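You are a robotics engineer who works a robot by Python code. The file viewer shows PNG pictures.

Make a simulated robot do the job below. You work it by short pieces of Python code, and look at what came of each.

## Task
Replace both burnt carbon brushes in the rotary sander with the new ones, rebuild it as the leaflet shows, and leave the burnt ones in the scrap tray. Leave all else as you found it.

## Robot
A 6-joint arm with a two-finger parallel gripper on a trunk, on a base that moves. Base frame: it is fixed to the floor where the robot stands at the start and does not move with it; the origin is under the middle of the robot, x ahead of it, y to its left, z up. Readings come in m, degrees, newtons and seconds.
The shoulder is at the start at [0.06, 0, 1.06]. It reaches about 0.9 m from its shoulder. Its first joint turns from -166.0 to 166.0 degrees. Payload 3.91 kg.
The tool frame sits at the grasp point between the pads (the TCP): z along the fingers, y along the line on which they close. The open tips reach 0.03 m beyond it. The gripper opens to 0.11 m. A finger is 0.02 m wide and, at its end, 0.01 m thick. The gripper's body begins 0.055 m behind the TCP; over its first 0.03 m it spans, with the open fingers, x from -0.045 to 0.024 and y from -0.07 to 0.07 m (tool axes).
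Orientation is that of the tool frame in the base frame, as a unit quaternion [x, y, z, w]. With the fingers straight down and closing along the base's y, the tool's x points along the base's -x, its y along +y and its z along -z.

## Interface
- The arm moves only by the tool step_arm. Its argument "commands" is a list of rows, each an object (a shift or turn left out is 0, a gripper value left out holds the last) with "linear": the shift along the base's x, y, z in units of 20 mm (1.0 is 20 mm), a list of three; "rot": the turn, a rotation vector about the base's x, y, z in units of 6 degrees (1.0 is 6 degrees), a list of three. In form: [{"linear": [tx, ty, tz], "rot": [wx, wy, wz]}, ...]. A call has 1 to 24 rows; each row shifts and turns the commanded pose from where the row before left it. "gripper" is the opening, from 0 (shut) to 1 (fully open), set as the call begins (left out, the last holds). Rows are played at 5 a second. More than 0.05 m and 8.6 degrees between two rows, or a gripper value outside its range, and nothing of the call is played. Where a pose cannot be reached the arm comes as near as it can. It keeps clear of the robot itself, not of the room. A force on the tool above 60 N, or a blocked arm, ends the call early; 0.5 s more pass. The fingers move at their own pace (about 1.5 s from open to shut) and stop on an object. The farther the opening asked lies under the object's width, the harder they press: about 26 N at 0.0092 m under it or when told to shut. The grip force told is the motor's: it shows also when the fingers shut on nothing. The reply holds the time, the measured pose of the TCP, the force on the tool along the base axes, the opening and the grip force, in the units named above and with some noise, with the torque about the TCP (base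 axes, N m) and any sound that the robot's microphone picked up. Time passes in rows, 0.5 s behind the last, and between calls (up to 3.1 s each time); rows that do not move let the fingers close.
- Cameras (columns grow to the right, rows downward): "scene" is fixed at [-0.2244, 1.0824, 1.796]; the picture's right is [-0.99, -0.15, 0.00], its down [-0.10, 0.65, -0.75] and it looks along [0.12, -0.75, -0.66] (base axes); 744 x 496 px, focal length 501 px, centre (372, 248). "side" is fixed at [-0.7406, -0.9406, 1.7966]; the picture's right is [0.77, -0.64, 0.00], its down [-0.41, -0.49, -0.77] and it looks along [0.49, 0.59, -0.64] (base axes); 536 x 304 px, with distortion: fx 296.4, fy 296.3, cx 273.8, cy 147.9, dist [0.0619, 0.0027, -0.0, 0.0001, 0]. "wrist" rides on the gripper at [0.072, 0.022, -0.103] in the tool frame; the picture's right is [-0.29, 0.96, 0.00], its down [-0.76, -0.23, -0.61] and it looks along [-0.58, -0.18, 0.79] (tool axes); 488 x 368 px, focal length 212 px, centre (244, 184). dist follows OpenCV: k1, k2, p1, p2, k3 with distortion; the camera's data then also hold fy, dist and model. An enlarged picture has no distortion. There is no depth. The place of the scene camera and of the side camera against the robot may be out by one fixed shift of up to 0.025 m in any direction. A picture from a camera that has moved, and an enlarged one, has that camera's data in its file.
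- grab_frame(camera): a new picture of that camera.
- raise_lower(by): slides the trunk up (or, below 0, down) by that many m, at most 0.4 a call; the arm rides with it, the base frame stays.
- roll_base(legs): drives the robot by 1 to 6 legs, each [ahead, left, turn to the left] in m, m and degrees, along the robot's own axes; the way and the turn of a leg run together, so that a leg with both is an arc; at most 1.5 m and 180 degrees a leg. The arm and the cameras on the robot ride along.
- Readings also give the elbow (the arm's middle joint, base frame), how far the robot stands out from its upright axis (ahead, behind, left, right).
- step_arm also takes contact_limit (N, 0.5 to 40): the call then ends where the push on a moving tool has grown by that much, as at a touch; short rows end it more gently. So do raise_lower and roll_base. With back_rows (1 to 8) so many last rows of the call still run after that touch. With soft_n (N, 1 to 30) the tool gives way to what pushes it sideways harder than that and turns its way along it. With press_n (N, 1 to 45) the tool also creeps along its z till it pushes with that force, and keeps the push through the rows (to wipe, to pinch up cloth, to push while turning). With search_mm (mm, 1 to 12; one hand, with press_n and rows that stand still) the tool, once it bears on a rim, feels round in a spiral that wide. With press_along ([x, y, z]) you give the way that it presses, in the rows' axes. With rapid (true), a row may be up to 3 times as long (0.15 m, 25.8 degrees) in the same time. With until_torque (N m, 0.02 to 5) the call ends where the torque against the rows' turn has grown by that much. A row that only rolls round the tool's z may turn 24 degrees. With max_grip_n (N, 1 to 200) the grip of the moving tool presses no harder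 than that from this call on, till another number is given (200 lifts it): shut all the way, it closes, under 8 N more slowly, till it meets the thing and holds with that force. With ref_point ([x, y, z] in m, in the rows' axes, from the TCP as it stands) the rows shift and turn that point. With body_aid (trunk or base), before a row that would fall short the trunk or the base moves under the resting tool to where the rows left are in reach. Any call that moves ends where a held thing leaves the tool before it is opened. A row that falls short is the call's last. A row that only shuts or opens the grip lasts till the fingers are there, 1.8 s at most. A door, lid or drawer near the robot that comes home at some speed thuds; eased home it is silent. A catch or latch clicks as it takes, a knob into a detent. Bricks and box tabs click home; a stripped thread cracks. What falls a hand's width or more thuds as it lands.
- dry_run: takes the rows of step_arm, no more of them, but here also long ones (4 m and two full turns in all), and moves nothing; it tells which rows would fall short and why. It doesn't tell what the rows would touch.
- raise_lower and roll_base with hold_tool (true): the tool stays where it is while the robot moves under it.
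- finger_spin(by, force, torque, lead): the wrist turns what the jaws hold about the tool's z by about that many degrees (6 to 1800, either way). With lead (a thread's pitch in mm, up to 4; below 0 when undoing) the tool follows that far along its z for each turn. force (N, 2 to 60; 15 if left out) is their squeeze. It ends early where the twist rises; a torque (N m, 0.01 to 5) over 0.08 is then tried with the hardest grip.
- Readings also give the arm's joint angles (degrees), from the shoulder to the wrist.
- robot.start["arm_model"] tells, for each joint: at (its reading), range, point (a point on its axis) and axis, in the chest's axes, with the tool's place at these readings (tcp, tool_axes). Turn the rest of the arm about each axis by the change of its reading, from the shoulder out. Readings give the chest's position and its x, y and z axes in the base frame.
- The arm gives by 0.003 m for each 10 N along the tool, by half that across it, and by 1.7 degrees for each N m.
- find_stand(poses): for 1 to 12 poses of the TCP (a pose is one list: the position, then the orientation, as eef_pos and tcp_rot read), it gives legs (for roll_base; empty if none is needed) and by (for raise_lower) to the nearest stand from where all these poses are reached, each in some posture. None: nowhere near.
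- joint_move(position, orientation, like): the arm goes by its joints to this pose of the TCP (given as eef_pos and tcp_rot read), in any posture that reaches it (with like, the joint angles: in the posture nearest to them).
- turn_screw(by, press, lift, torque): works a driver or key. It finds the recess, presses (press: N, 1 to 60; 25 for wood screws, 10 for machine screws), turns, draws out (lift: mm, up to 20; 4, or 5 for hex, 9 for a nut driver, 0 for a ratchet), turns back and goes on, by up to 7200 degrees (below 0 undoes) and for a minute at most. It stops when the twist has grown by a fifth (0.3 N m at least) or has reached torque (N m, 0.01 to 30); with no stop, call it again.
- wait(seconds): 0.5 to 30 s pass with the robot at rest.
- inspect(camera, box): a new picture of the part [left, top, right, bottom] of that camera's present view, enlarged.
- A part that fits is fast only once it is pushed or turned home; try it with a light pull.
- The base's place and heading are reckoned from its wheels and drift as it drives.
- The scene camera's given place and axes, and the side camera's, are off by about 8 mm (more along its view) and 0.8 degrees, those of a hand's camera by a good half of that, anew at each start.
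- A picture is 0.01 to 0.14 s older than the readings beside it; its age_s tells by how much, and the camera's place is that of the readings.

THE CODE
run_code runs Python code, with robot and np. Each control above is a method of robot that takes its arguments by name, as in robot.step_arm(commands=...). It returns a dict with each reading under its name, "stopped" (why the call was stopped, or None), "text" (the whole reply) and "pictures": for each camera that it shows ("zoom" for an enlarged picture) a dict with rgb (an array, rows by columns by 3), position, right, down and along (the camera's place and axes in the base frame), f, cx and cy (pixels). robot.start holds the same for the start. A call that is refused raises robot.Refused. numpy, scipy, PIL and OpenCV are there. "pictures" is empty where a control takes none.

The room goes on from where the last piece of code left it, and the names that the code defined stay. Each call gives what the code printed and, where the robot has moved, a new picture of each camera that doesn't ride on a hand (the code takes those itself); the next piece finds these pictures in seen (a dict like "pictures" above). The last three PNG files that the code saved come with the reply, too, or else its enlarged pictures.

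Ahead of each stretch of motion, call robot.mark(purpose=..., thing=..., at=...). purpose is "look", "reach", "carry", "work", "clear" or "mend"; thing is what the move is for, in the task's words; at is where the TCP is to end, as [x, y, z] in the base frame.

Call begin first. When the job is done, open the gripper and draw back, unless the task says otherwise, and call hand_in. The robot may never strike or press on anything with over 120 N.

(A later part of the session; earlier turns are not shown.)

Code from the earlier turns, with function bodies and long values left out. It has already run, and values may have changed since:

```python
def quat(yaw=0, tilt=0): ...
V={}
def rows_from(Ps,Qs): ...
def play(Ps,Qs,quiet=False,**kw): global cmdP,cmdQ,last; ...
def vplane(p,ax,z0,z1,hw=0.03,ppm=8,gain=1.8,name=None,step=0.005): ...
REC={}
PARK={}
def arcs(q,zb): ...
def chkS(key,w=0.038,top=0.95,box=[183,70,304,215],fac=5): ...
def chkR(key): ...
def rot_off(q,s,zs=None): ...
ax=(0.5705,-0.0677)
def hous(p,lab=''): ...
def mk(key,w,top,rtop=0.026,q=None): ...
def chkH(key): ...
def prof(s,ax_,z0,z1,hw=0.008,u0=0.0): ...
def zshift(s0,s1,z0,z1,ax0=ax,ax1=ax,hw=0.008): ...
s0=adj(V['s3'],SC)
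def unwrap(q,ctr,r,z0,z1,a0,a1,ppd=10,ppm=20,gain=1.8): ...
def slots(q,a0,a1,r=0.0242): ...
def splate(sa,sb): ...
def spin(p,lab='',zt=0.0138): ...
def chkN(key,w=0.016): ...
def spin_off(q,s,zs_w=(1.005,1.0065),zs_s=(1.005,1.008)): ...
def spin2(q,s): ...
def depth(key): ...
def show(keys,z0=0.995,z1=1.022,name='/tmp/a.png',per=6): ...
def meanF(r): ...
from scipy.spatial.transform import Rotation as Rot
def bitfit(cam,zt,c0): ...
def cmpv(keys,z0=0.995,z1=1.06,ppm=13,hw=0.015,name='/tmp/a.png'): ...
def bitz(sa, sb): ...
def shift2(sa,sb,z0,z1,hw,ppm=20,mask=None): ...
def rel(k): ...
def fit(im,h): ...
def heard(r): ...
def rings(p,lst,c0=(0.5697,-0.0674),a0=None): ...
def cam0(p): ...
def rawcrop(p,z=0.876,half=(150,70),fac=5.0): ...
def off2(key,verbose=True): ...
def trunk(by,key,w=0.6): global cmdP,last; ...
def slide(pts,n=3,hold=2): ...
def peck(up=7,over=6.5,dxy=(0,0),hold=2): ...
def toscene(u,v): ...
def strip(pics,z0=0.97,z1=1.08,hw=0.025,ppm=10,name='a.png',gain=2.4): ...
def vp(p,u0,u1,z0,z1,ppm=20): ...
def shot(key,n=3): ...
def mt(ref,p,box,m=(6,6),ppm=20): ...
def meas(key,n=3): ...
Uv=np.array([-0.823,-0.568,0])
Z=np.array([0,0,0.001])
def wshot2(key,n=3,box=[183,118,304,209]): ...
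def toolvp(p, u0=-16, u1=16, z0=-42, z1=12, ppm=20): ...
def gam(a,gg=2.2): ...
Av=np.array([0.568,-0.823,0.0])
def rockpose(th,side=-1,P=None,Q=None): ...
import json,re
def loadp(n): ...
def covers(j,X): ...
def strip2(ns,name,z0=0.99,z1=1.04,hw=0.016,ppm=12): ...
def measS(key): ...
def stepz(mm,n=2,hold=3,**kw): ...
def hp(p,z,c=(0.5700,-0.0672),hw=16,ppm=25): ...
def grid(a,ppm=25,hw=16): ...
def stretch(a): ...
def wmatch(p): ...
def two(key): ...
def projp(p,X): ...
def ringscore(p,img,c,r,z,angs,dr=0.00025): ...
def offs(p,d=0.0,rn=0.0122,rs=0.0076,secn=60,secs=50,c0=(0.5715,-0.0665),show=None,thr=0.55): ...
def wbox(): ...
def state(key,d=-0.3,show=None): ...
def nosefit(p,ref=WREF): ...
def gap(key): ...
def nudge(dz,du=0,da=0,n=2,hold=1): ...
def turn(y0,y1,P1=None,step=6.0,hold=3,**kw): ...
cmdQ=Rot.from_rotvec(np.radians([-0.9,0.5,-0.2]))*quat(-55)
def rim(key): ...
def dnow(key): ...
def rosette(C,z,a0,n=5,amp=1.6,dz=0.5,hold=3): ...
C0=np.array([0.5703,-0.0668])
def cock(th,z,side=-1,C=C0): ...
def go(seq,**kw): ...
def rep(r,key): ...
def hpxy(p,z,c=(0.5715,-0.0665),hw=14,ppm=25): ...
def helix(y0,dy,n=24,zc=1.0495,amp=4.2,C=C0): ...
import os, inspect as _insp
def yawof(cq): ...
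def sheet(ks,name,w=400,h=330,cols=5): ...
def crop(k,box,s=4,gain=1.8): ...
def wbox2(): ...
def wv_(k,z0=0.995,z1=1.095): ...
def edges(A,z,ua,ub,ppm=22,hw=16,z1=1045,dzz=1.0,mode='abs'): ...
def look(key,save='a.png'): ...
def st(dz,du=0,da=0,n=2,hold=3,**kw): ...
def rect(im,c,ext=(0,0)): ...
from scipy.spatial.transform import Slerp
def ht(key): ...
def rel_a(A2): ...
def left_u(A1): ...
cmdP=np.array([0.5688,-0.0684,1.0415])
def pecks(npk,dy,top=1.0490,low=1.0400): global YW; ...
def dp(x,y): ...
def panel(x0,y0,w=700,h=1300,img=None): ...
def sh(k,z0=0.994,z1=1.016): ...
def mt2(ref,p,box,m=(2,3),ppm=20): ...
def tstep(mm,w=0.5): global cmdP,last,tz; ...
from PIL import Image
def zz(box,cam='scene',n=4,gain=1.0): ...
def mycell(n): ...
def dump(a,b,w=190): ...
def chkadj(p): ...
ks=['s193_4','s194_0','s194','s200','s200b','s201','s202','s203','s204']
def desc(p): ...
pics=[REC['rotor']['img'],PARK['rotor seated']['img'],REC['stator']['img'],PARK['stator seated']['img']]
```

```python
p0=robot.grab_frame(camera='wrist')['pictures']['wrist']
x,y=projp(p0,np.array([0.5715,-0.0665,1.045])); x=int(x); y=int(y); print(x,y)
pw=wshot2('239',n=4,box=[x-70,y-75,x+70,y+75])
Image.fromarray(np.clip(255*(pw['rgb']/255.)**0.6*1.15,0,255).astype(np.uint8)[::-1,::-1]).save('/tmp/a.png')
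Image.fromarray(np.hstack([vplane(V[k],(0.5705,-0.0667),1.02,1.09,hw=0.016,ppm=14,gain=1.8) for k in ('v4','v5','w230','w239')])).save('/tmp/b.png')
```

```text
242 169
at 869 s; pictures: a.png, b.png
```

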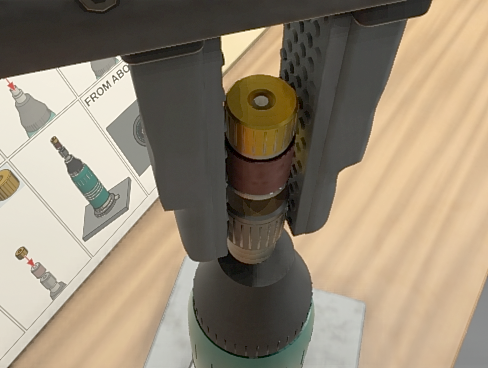

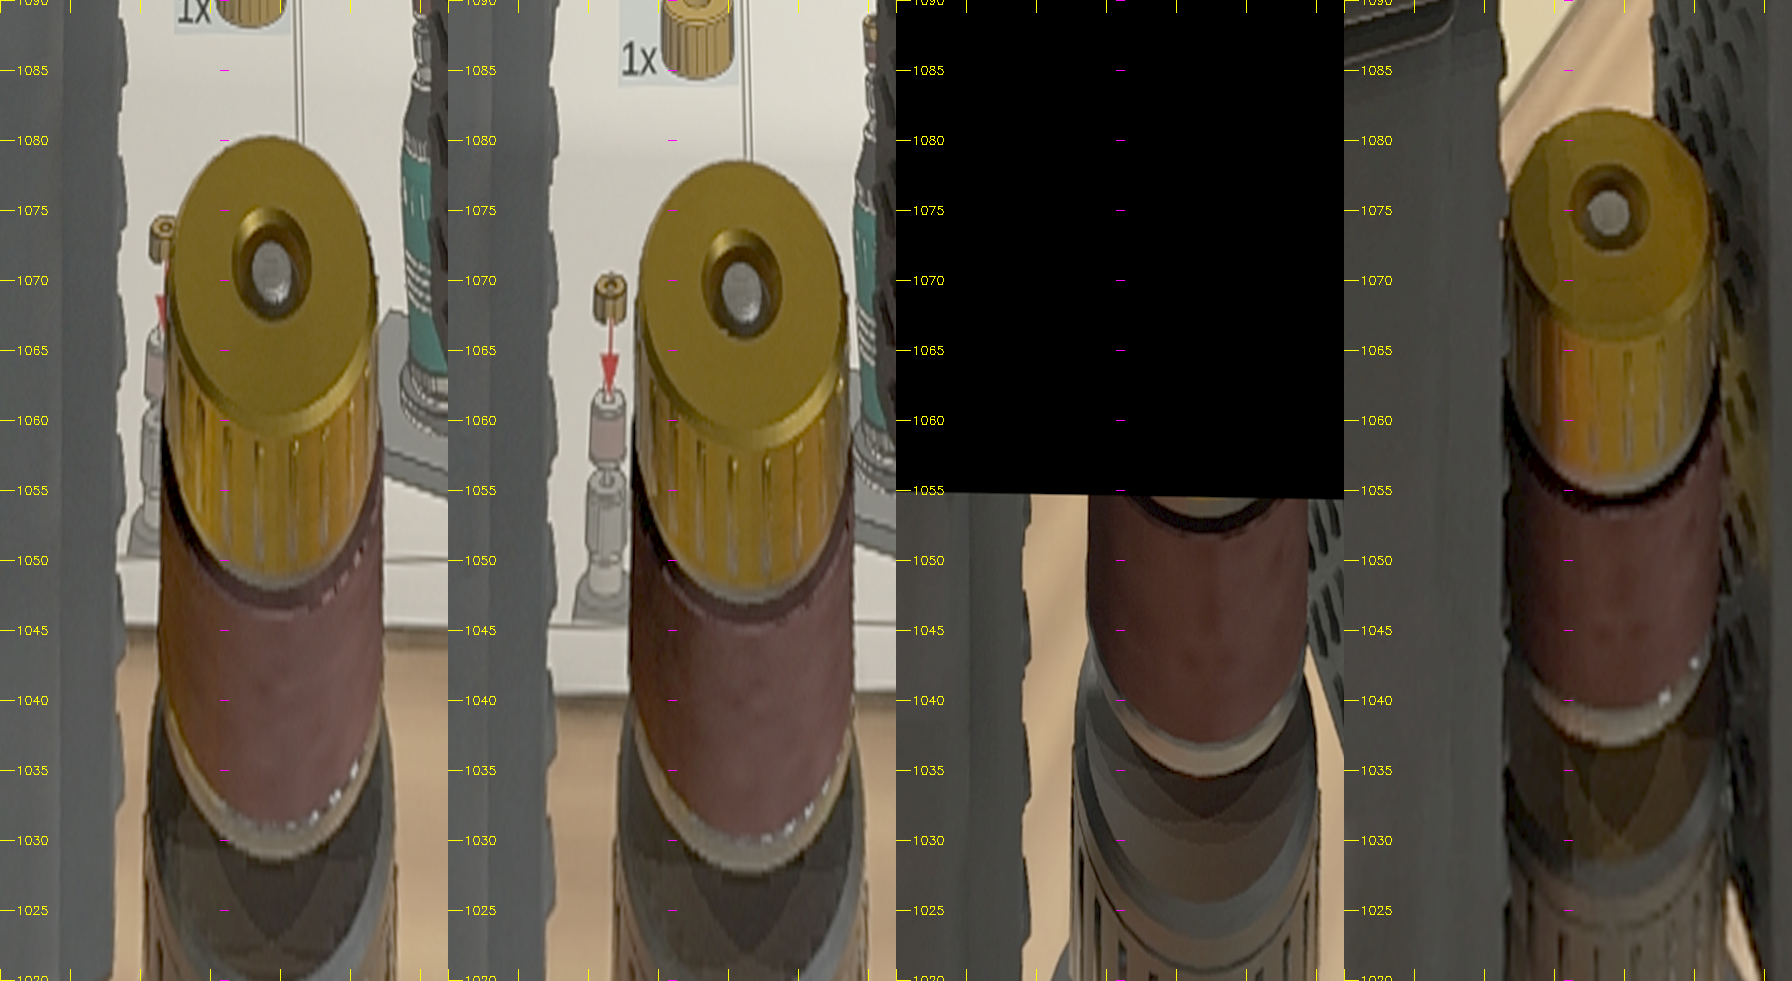

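```python
fs=sorted([f for f in os.listdir('pics') if f.endswith('.json')],key=lambda f:int(f.split('_')[0]))
sel=[]
for f in fs:
    n=int(f.split('_')[0])
    if not(330<n<570): continue
    j=json.load(open('pics/'+f))
    if 'zoom' not in f:
        if 'scene' in f: print('--',f)
        continue
    if j['position'][1]<1: continue
    p={k:(np.array(v) if isinstance(v,list) else v) for k,v in j.items()}; x,y=projp(p,np.array([0.570,-0.067,1.03]))
    if 60<x<680 and 100<y<420: print(n,round(j['f']),round(x),round(y)); sel.append(n)
```

```text
-- 336_scene.json
337 3007 313 374
338 3007 313 374
339 3007 313 140
340 3007 313 140
-- 348_scene.json
-- 377_scene.json
380 3007 133 332
381 3007 133 332
-- 382_scene.json
-- 392_scene.json
395 3007 133 332
396 3007 133 332
-- 397_scene.json
-- 405_scene.json
408 3007 133 332
409 3007 133 332
-- 410_scene.json
-- 418_scene.json
421 3007 133 332
422 3007 133 332
-- 447_scene.json
450 3007 133 332
451 3007 133 332
-- 452_scene.json
-- 467_scene.json
468 3007 313 254
469 3007 313 254
-- 472_scene.json
-- 480_scene.json
481 3007 313 254
482 3007 313 254
-- 485_scene.json
-- 510_scene.json
511 3007 313 254
512 3007 313 254
-- 515_scene.json
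-- 520_scene.json
521 3007 73 374
522 3007 73 374
523 3007 73 152
524 3007 73 152
-- 525_scene.json
-- 562_scene.json
563 3007 313 254
564 3007 313 254
-- 567_scene.json
at 869 s; pictures: none, as the robot has not moved
```

```python
strip2([337,450,468,481,511],'/tmp/a.png',z0=0.99,z1=1.08,hw=0.016,ppm=11)
for n in range(420,566):
    f=[x for x in fs if x.startswith(str(n)+'_')]
    if f and ('scene' in f[0] or 'side' in f[0] or 'wrist' in f[0]): print(f[0],end=' ')
j=json.load(open('pics/452_scene.json')); print(j.keys())
```

```text
424_wrist.json 425_wrist.json 442_wrist.json 447_scene.json 452_side.json 454_wrist.json 455_wrist.json 461_wrist.json 462_wrist.json 467_scene.json 472_side.json 474_wrist.json 475_wrist.json 480_scene.json 485_scene.json 487_wrist.json 488_wrist.json 505_wrist.json 510_scene.json 515_side.json 517_wrist.json 519_wrist.json 520_scene.json 525_side.json 526_wrist.json 532_wrist.json 533_wrist.json 539_wrist.json 540_wrist.json 557_wrist.json 562_scene.json dict_keys(['position', 'right', 'down', 'along', 'f', 'cx', 'cy', 'age_s'])
at 869 s; pictures: a.png
```

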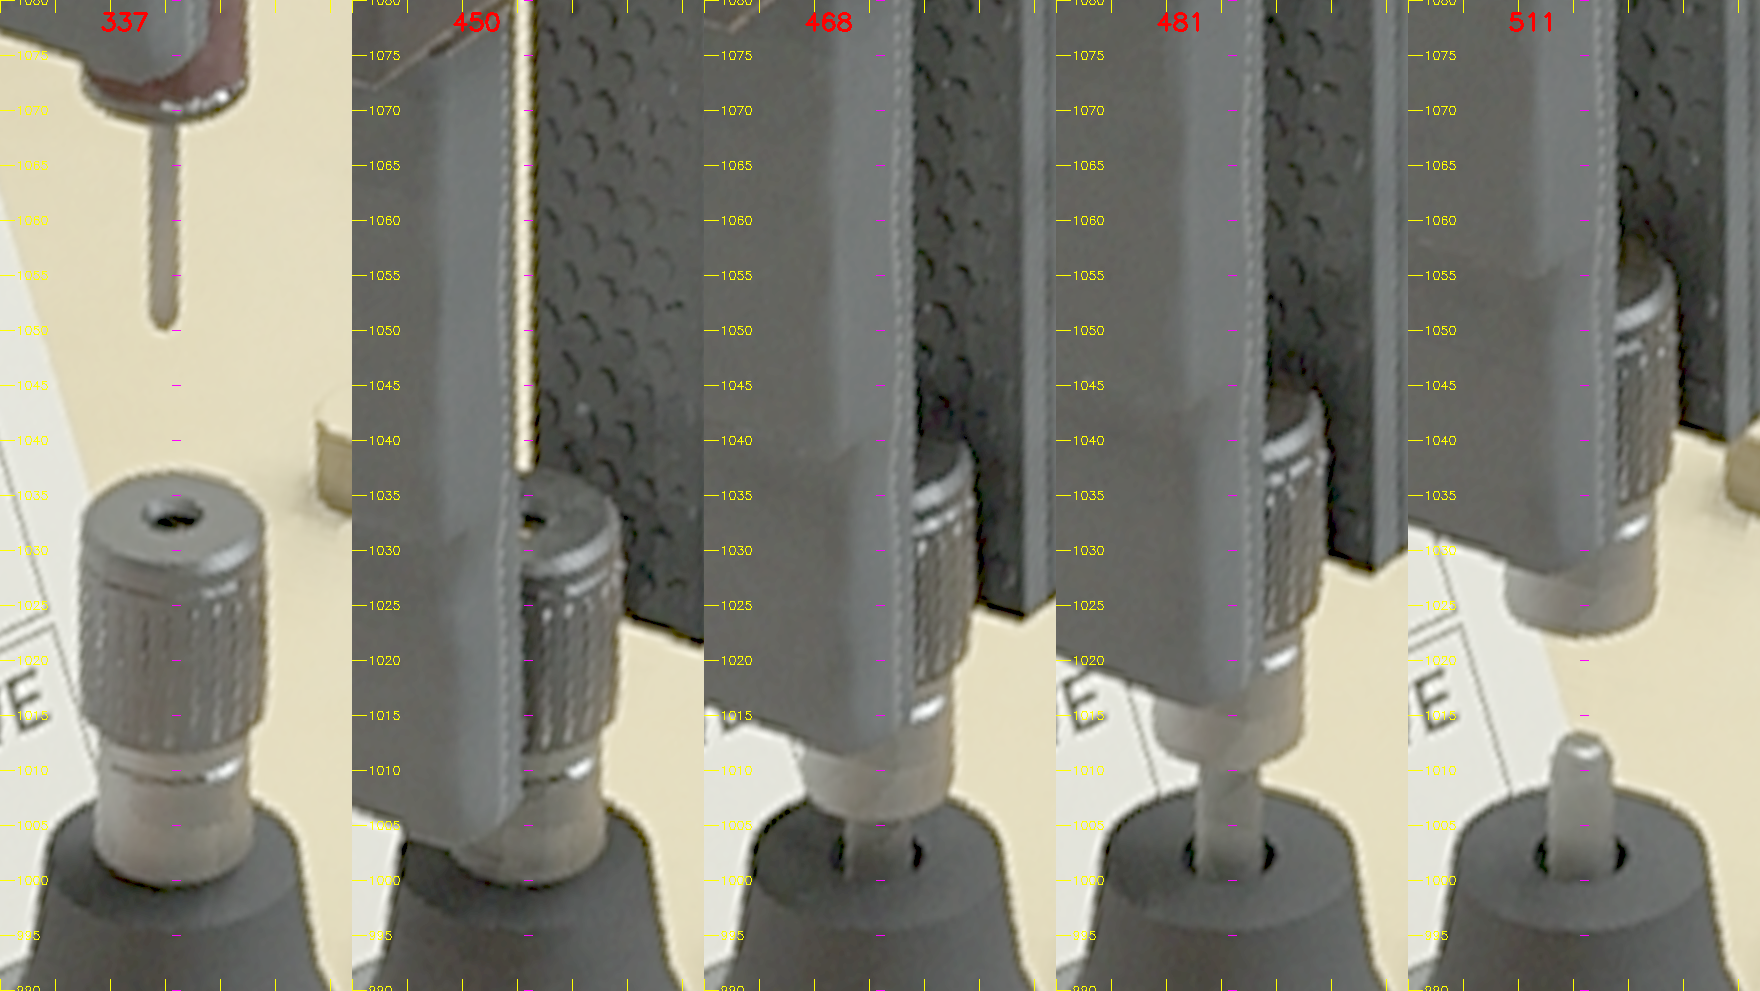

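```python
sel=[]
for f in fs:
    n=int(f.split('_')[0])
    if not(200<n<340) or 'zoom' not in f: continue
    j=json.load(open('pics/'+f))
    if j['position'][1]<1: continue
    p={k:(np.array(v) if isinstance(v,list) else v) for k,v in j.items()}; x,y=projp(p,np.array([0.570,-0.067,1.03]))
    if 60<x<680 and 120<y<420: print(n,round(j['f']),round(x),round(y)); sel.append((n,round(y)))
ns=[n for n,y in sel]; ns=[n for i,n in enumerate(ns) if i==0 or n!=ns[i-1]+1]; print(ns)
strip2(ns[-7:],'/tmp/a.png',z0=0.99,z1=1.09,hw=0.014,ppm=9)
```

```text
221 3007 313 260
222 3007 313 260
273 5524 259 244
282 5524 259 244
286 3007 313 254
287 3007 313 254
294 3007 313 254
295 3007 313 254
307 3007 313 254
308 3007 313 254
337 3007 313 374
338 3007 313 374
339 3007 313 140
[221, 273, 282, 286, 294, 307, 337]
at 869 s; pictures: a.png
```

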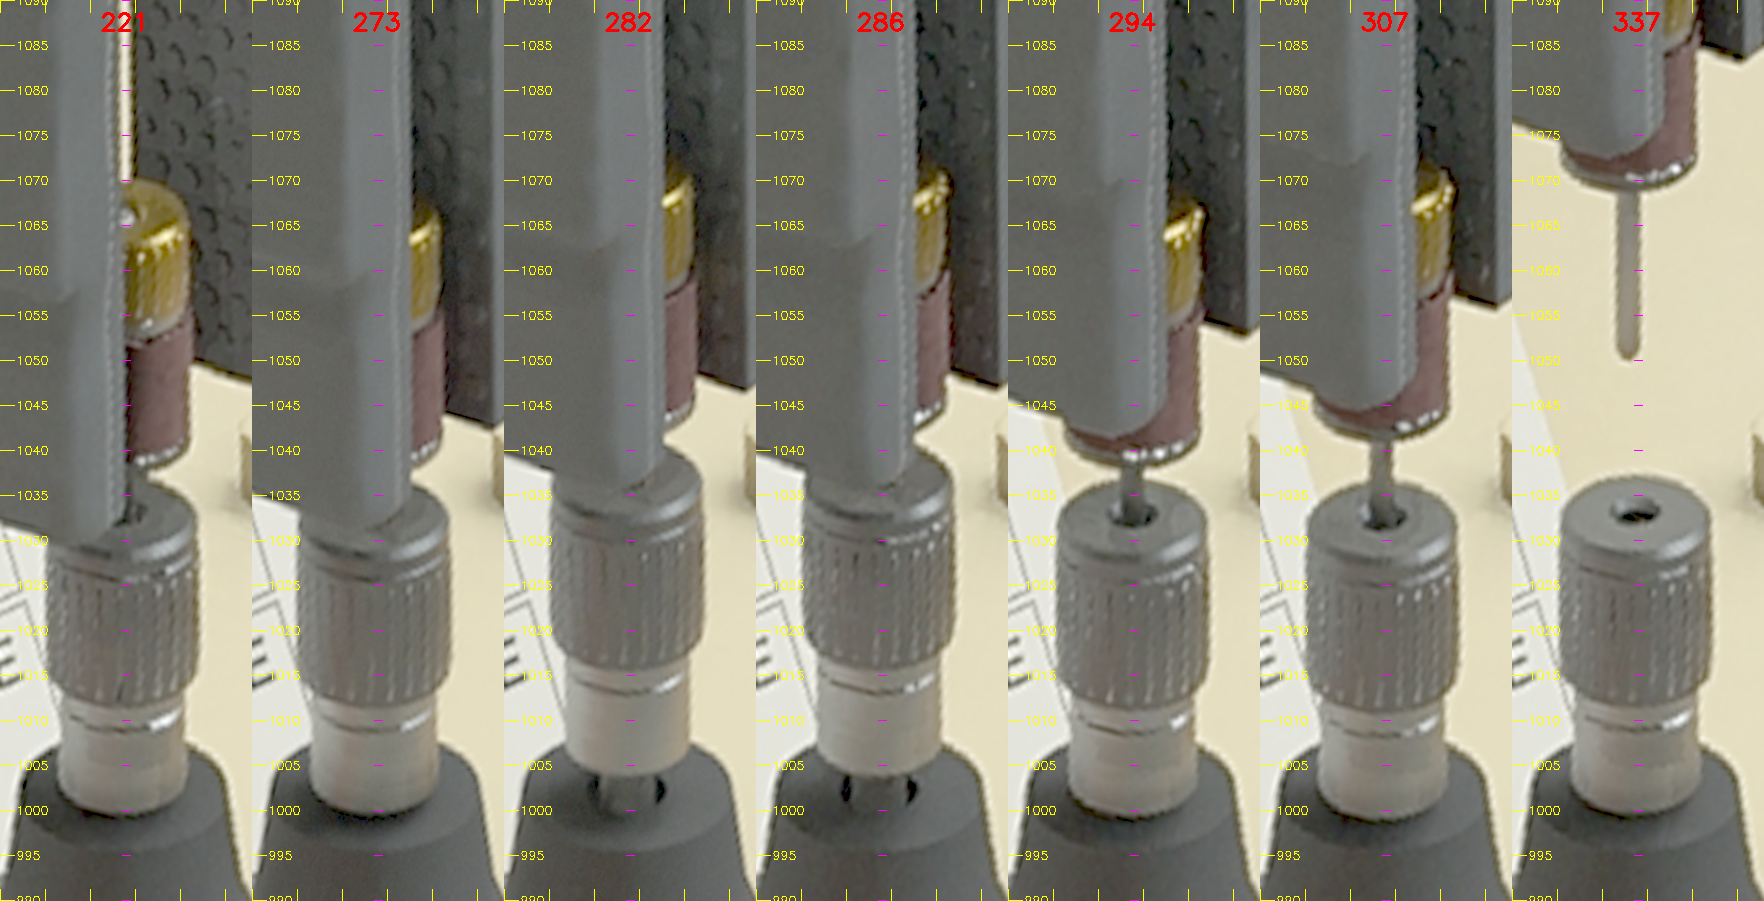

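```python
print(cmdP,C0)
robot.mark(purpose='work',thing='spindle (press home with a turn)',at=[0.5703,-0.0668,1.054])
r=play([np.r_[C0,1.0537]]*4,[quat(-55)]*4,gripper=0.0,max_grip_n=200,quiet=True); print(meanF(r),r['grasp_force'])
YW=-55.0
def helix2(y0,dy,n=8,zc=1.0495,amp=4.2,C=C0,hold=4):
    pat=[0,-1,0,1]
    Ps=[np.r_[C,zc+amp*pat[i%4]/1000] for i in range(n)]; Qs=[quat(y0+dy*(i+1)) for i in range(n)]
    return play(Ps+[Ps[-1]]*hold,Qs+[Qs[-1]]*hold,quiet=True)
for k in range(3):
    r=helix2(YW,5.1,n=16); YW+=5.1*16; h=heard(r); print(YW,h,meanF(r),r['eef_pos'],r['ft_torque'])
    if h or meanF(r)[2]<-1.3: break
shot('240'); strip([V['s237c'],V['s240'],V['s194']],z0=0.99,z1=1.075,hw=0.02,ppm=11,name='/tmp/b.png')
```

```text
[ 0.5707 -0.0664  1.0546] [ 0.5703 -0.0668]
[-0.04  0.25 -0.65] 26.4
26.599999999999994 [] [-0.06  0.8  -1.01] [0.5729, -0.0694, 1.0501] [0.03, -0.01, -0.01]
108.19999999999999 [] [-2.96  5.43 -1.53] [0.5707, -0.0674, 1.0476] [0.18, 0.09, 0.02]
at 878 s; pictures: scene, side, b.png
```

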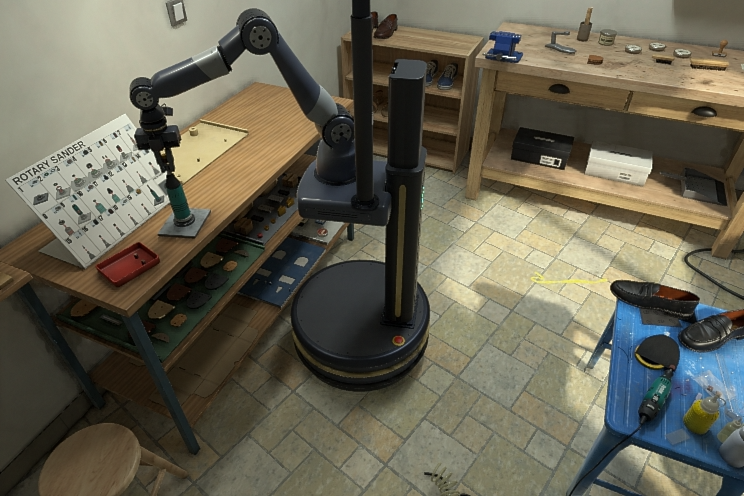

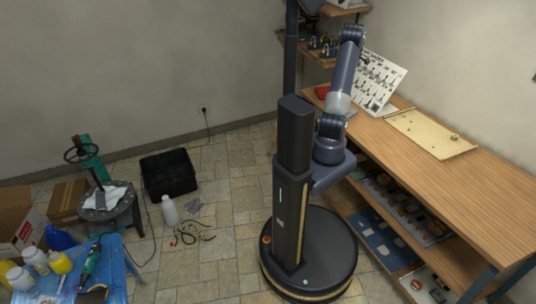

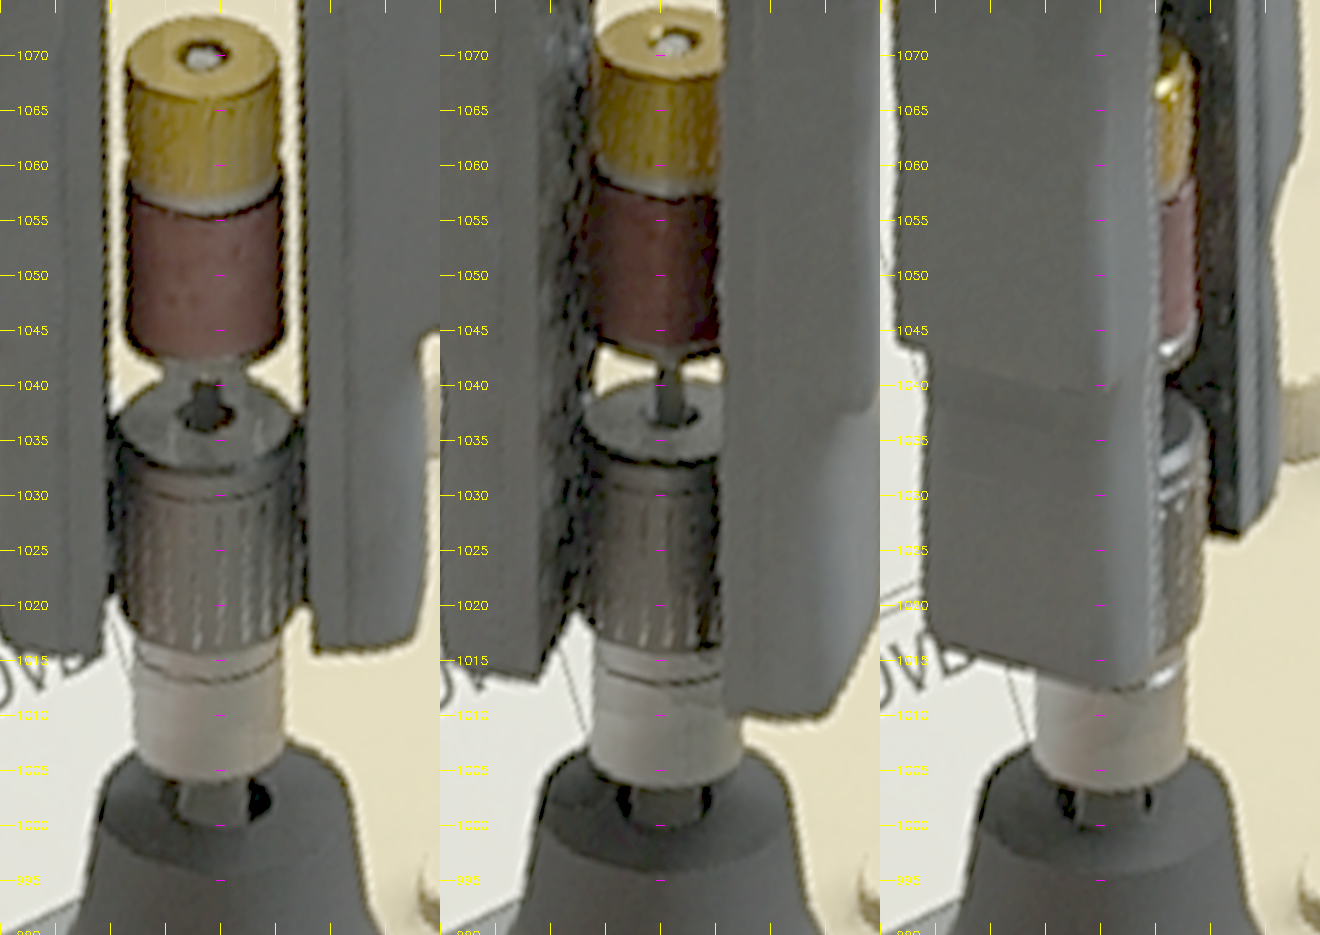

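```python
robot.mark(purpose='mend',thing='spindle (ease the side load)',at=[0.569,-0.065,1.051])
for k in range(3):
    r=st(0,da=-1.2,n=2,hold=4); F=meanF(r)
    if abs(F@Av)<1.0: break
A1,A2=look('241','/tmp/a.png')
strip([V['s240'],V['s241']],z0=0.99,z1=1.08,hw=0.02,ppm=11,name='/tmp/b.png')
```

```text
z 1053.7 eef [0.5703, -0.0673, 1.0481] F [-0.9, 3.5, -1.6] mean [-0.56  3.61 -1.71] w 0.0158 [] None
z 1053.7 eef [0.5702, -0.0677, 1.0497] F [0.0, 0.2, -0.9] mean [-0.16  1.43 -1.03] w 0.0158 [] None
z 1053.7 eef [0.5715, -0.0668, 1.0487] F [0.6, 0.0, -1.4] mean [ 0.09 -0.07 -0.46] w 0.0158 [] None
at 882 s; pictures: scene, side, a.png, b.png
```

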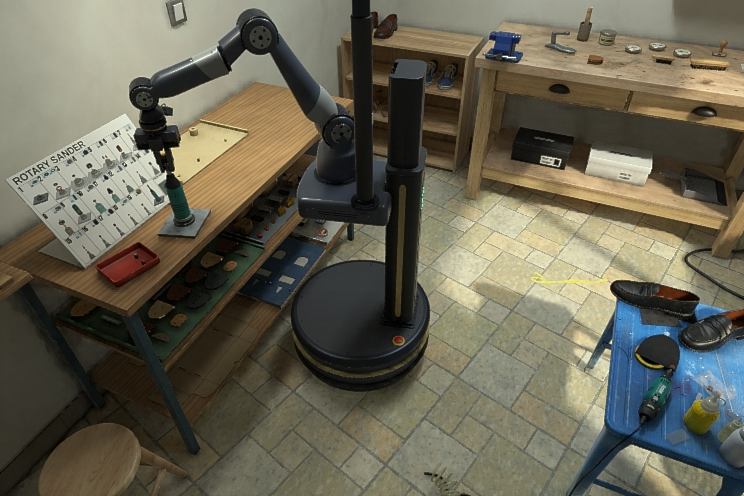

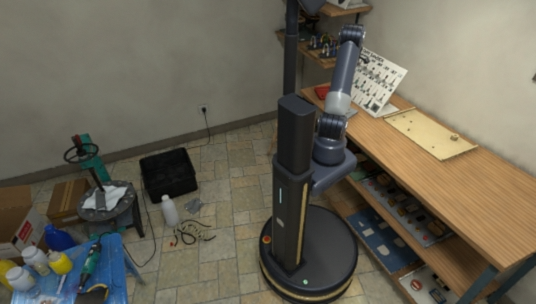

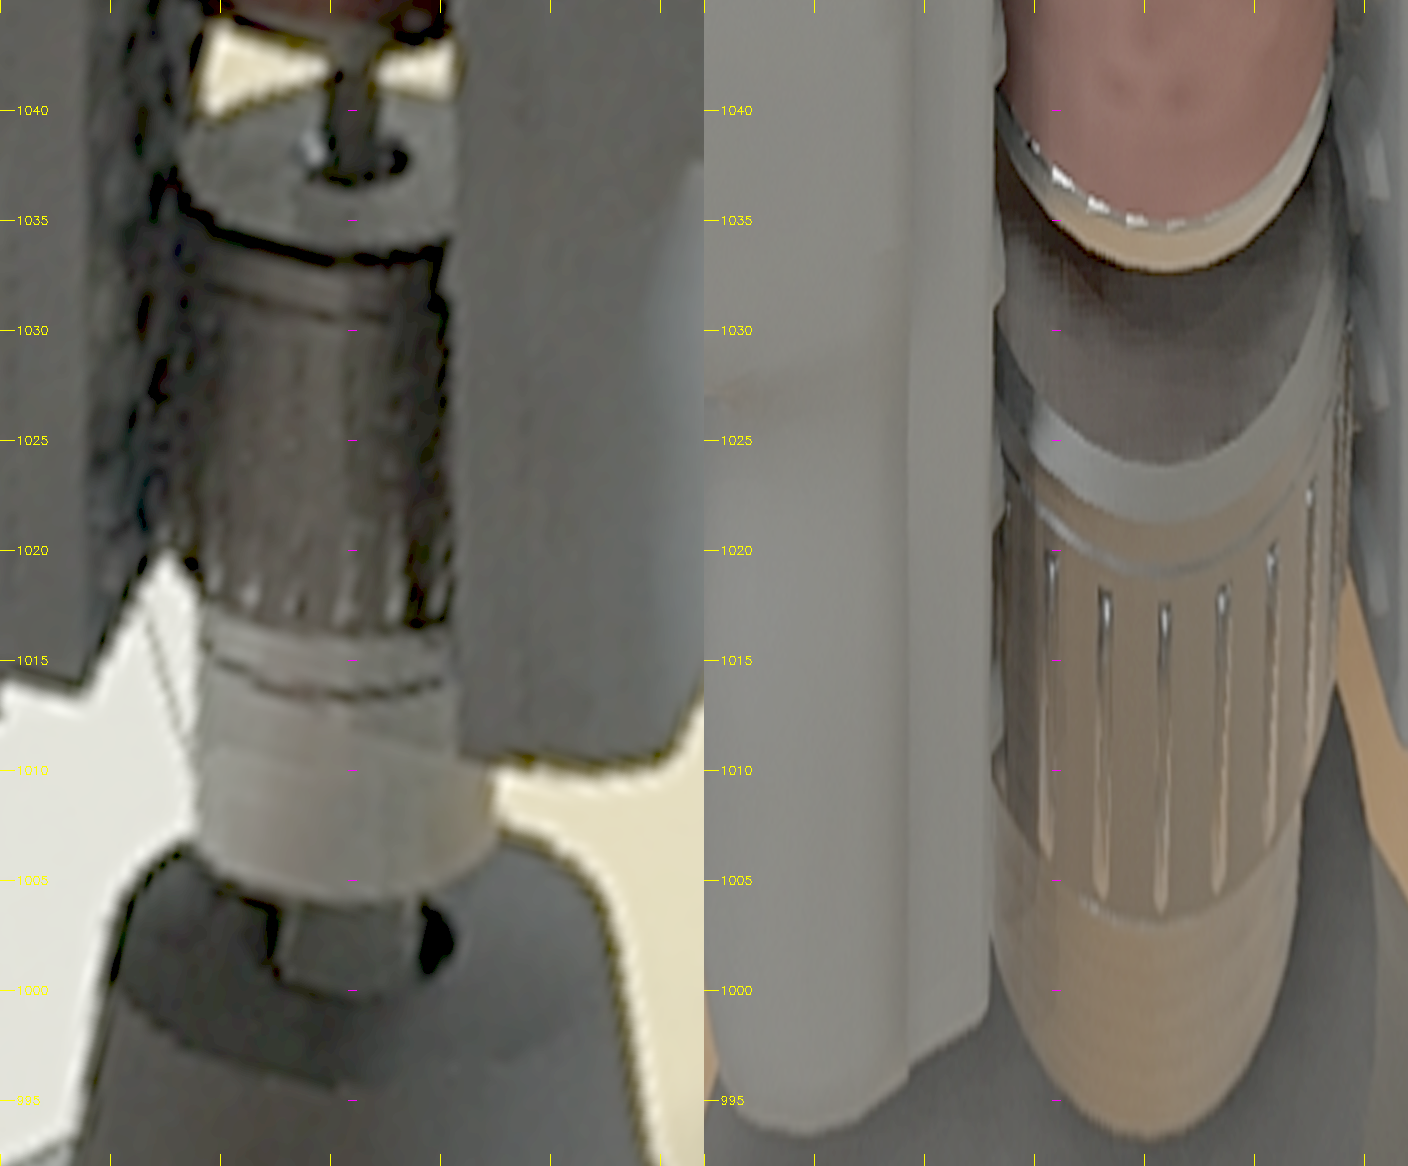

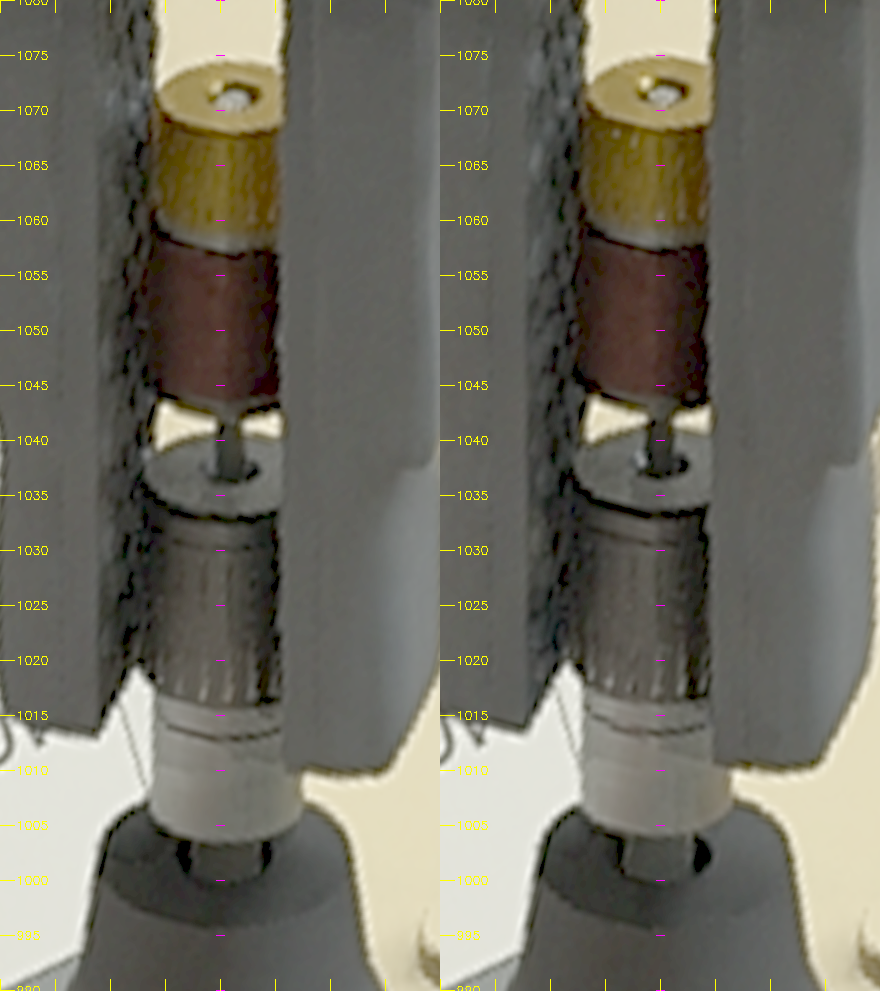

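```python
robot.mark(purpose='mend',thing='spindle (set upright on the shaft)',at=[0.567,-0.060,1.046])
pdir=cmdQ.apply([1,0,0]); print(pdir,cmdP)
axis=np.cross([0,0,1.],-pdir); piv=np.array([0.5703,-0.0670,cmdP[2]-0.044])
P0,Q0=cmdP.copy(),cmdQ
Ps=[];Qs=[]
for f,dz in zip((0.3,0.7,1,1,1,1,1,1),(0,0.5,1.2,2.2,2.8,2.8,2.8,2.8)):
    Rr=Rot.from_rotvec(axis*np.radians(4.8)*f); Ps.append(piv+Rr.apply(P0-piv)-Z*dz); Qs.append(Rr*Q0)
r=play(Ps,Qs)
shot('242'); strip([s0,V['s241'],V['s242']],z0=0.99,z1=1.08,hw=0.02,ppm=11,name='/tmp/b.png')
```

```text
[ 0.3123 -0.95    0.    ] [ 0.5683 -0.0638  1.0537]
t=883.4 eef=[0.5688, -0.0621, 1.0464] cam=[ 0.5688 -0.0634  1.045 ] cmd=[ 0.5671 -0.0604  1.0504] rotErr=[ 0.23 -0.2   0.  ] F=[-0.2, -1.2, 1.8] M=[0.0, -0.01, 0.02] w=0.0158 g=25.6 stop=None mean force: [0.0, 0.2, 1.68] | joints allow a turn about the tool's z of: [240.0, -90.0]
at 883 s; pictures: scene, side, b.png
```

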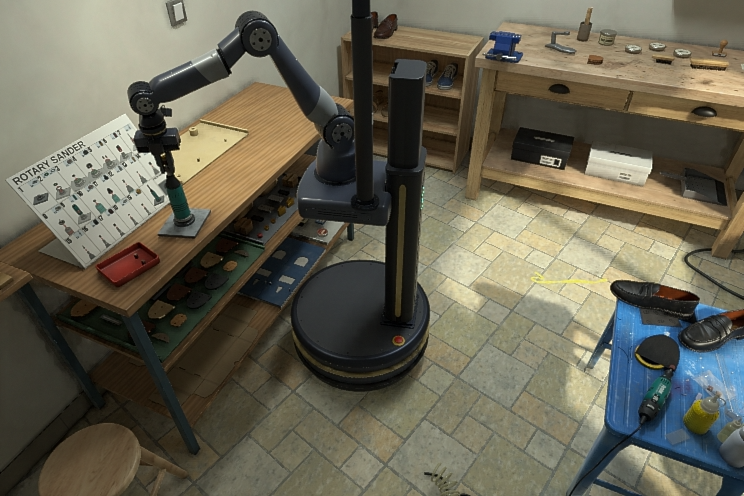

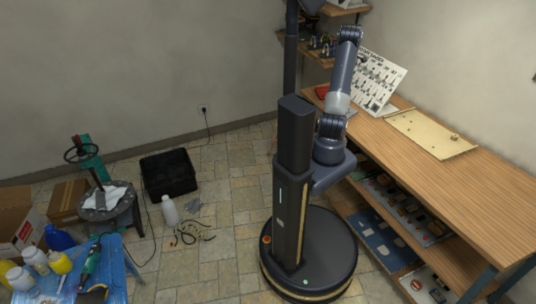

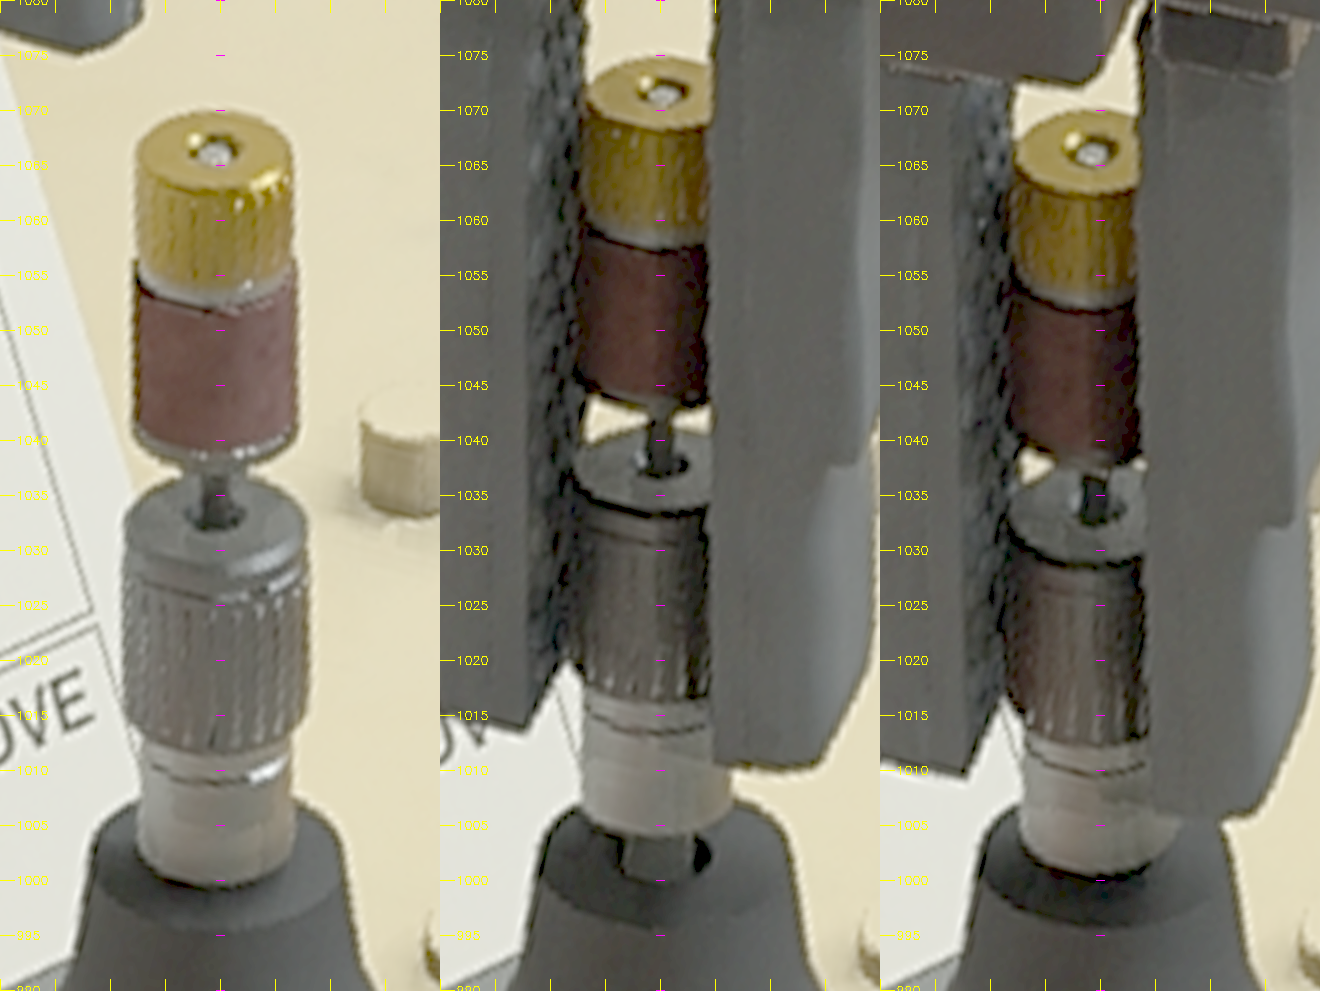

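```python
def slantQ(th):
    xf=-Uv; t=np.radians(th)
    z=np.cos(t)*xf-np.sin(t)*np.array([0,0,1.]); x=-np.sin(t)*xf-np.cos(t)*np.array([0,0,1.]); y=np.cross(z,x)
    return Rot.from_matrix(np.stack([x,y,z],1))
Uv=Uv/np.linalg.norm(Uv)
QS2=slantQ(50); print(np.round(QS2.as_matrix(),3))
AXc=np.array([0.5703,-0.0670,0])
def tcp_for(Ux,Uz,Q,a=0.0):   # corner U at Ux mm forward of the axis, height Uz (command frame)
    return AXc-Uv*Ux/1000+Av*a/1000+Z*Uz-Q.apply([-0.010,0,0.032])
P1=tcp_for(-4,1012+4.5+3,QS2)
tip0=cmdP+cmdQ.apply([0,0,0.032]); tip1=P1+QS2.apply([0,0,0.032])
sl_=Slerp([0,1],Rot.concatenate([cmdQ,QS2])); print(np.degrees((QS2*cmdQ.inv()).magnitude()))
n=14; t=np.arange(1,n+1)/n; s_=0.5*t+0.5*(3*t**2-2*t**3)
Qs=[sl_(x) for x in s_]; Ps=[tip0+(tip1-tip0)*x-q.apply([0,0,0.032]) for x,q in zip(s_,Qs)]
Ps=[cmdP.copy()]*2+Ps+[Ps[-1]]*2; Qs=[cmdQ]*2+Qs+[Qs[-1]]*2
print(P1, robot.dry_run(commands=rows_from(Ps,Qs))['text'])
print(max(np.linalg.norm(r_['rot'])*6 for r_ in rows_from(Ps,Qs)))
```

```text
[[-0.63  -0.568  0.529]
 [-0.435  0.823  0.365]
 [-0.643  0.    -0.766]]
84.47410125643705
[ 0.5438 -0.0853  1.0376] every row is in reach
7.511545447000959
at 883 s; pictures: scene, side
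```

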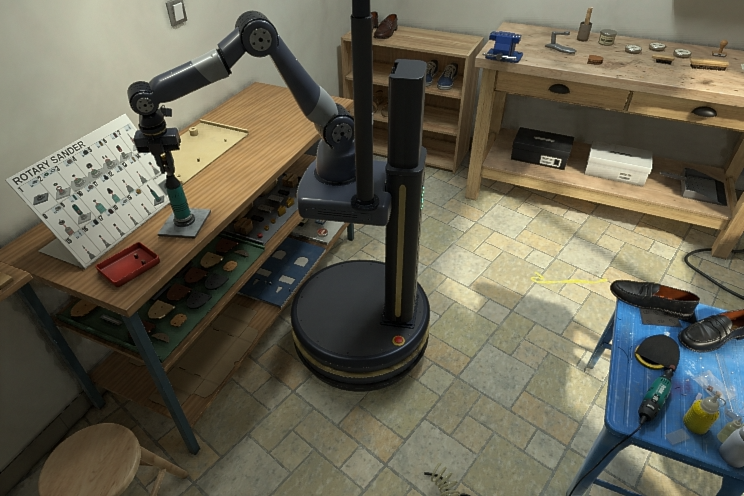

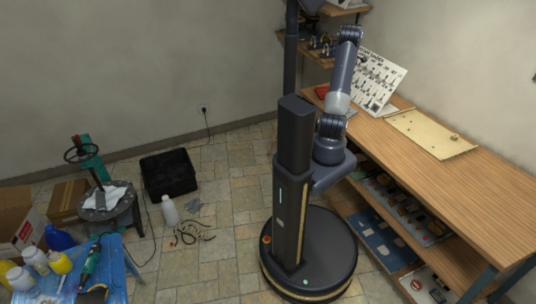

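```python
def clear_(P,Q,w):
    zs=np.arange(0.995,1.069,0.002); rad=np.where(zs<1.003,0.0125,0.0085)
    X=np.c_[np.full_like(zs,AXc[0]),np.full_like(zs,AXc[1]),zs+0.0045]
    L=Q.inv().apply(X-P); m=1
    for sg_ in (1,-1):
        lo=np.array([-0.011,w/2,-0.055]); hi=np.array([0.011,w/2+0.016,0.032]); l=L*[1,sg_,1]
        d=np.linalg.norm(np.maximum(np.maximum(lo-l,l-hi),0),axis=1)-rad; m=min(m,d.min())
    return m*1000
cl=[round(clear_(p_,q_,0.038),1) for p_,q_ in zip(Ps,Qs)]; print(cl)
if min(cl)>3:
    robot.mark(purpose='reach',thing='spindle (its body under the nut)',at=[float(v) for v in P1-Z*4.5])
    r=play(Ps,Qs,gripper=0.345)
    A1,A2=look('243','/tmp/a.png')
    strip([s0,V['s243']],z0=0.975,z1=1.08,hw=0.03,ppm=10,name='/tmp/b.png')
```

```text
[np.float64(9.5), np.float64(9.5), np.float64(7.8), np.float64(5.6), np.float64(3.4), np.float64(1.3), np.float64(-0.5), np.float64(-1.1), np.float64(0.8), np.float64(2.6), np.float64(4.2), np.float64(5.7), np.float64(7.2), np.float64(8.5), np.float64(9.8), np.float64(10.7), np.float64(10.7), np.float64(10.7)]
at 883 s; pictures: none, as the robot has not moved
```

```python
def ypQ(yw,pitch):
    xf=np.array([np.cos(np.radians(yw)),np.sin(np.radians(yw)),0]); t=np.radians(90-pitch)
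    z=np.cos(t)*xf-np.sin(t)*np.array([0,0,1.]); x=-np.sin(t)*xf-np.cos(t)*np.array([0,0,1.])
    return Rot.from_matrix(np.stack([x,np.cross(z,x),z],1)),xf
YF=np.degrees(np.arctan2(-Uv[1],-Uv[0]))
print([np.degrees((ypQ(108.2,p_)[0]*cmdQ.inv()).magnitude()) for p_ in (4.8,-4.8)],YF,np.degrees((ypQ(YF,40)[0]*QS2.inv()).magnitude()))
p0_=-4.8
xf0=ypQ(108.2,p0_)[1]; f0=(tip0-AXc)@xf0; f1=(tip1-AXc)@(-Uv); res0=tip0-AXc-f0*xf0; res0[2]=0
Ps=[cmdP.copy()]*2; Qs=[cmdQ]*2
for x in s_:
    q_,xf=ypQ(108.2+(YF-108.2)*x,p0_+(40-p0_)*x)
    tip=AXc+xf*(f0+(f1-f0)*x)+res0*(1-x); tip[2]=tip0[2]+(tip1[2]-tip0[2])*x
    Ps.append(tip-q_.apply([0,0,0.032])); Qs.append(q_)
Ps+=[Ps[-1]]*2; Qs+=[Qs[-1]]*2
cl=[round(float(clear_(p_,q_,0.038)),1) for p_,q_ in zip(Ps,Qs)]; mr=max(np.linalg.norm(r_['rot'])*6 for r_ in rows_from(Ps,Qs)); print(cl,mr)
if min(cl)>5 and mr<8.5:
    robot.mark(purpose='reach',thing='spindle (its body under the nut)',at=[float(v) for v in P1-Z*4.5])
    r=play(Ps,Qs,gripper=0.345); YW=YF
    A1,A2=look('243','/tmp/a.png')
    strip([s0,V['s243']],z0=0.975,z1=1.08,hw=0.03,ppm=10,name='/tmp/b.png')
```

```text
[np.float64(9.599999999999996), np.float64(8.563914580944515e-15)] 34.61180636791311 0.0
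[9.5, 9.5, 9.6, 9.6, 9.3, 9.2, 9.1, 9.1, 9.1, 9.2, 9.4, 9.7, 9.9, 10.2, 10.5, 10.7, 10.7, 10.7] 7.659669226093747
t=887.6 eef=[0.5453, -0.089, 1.0344] cam=[ 0.5466 -0.0887  1.0324] cmd=[ 0.5438 -0.0853  1.0376] rotErr=[ 0.1   0.31 -0.05] F=[0.1, 0.3, 0.3] M=[-0.04, 0.0, 0.0] w=0.0376 g=0.1 stop=None mean force: [0.05, 0.14, 0.16] | joints allow a turn about the tool's z of: [200.0, -150.0]
at 888 s; pictures: scene, side, a.png, b.png
```

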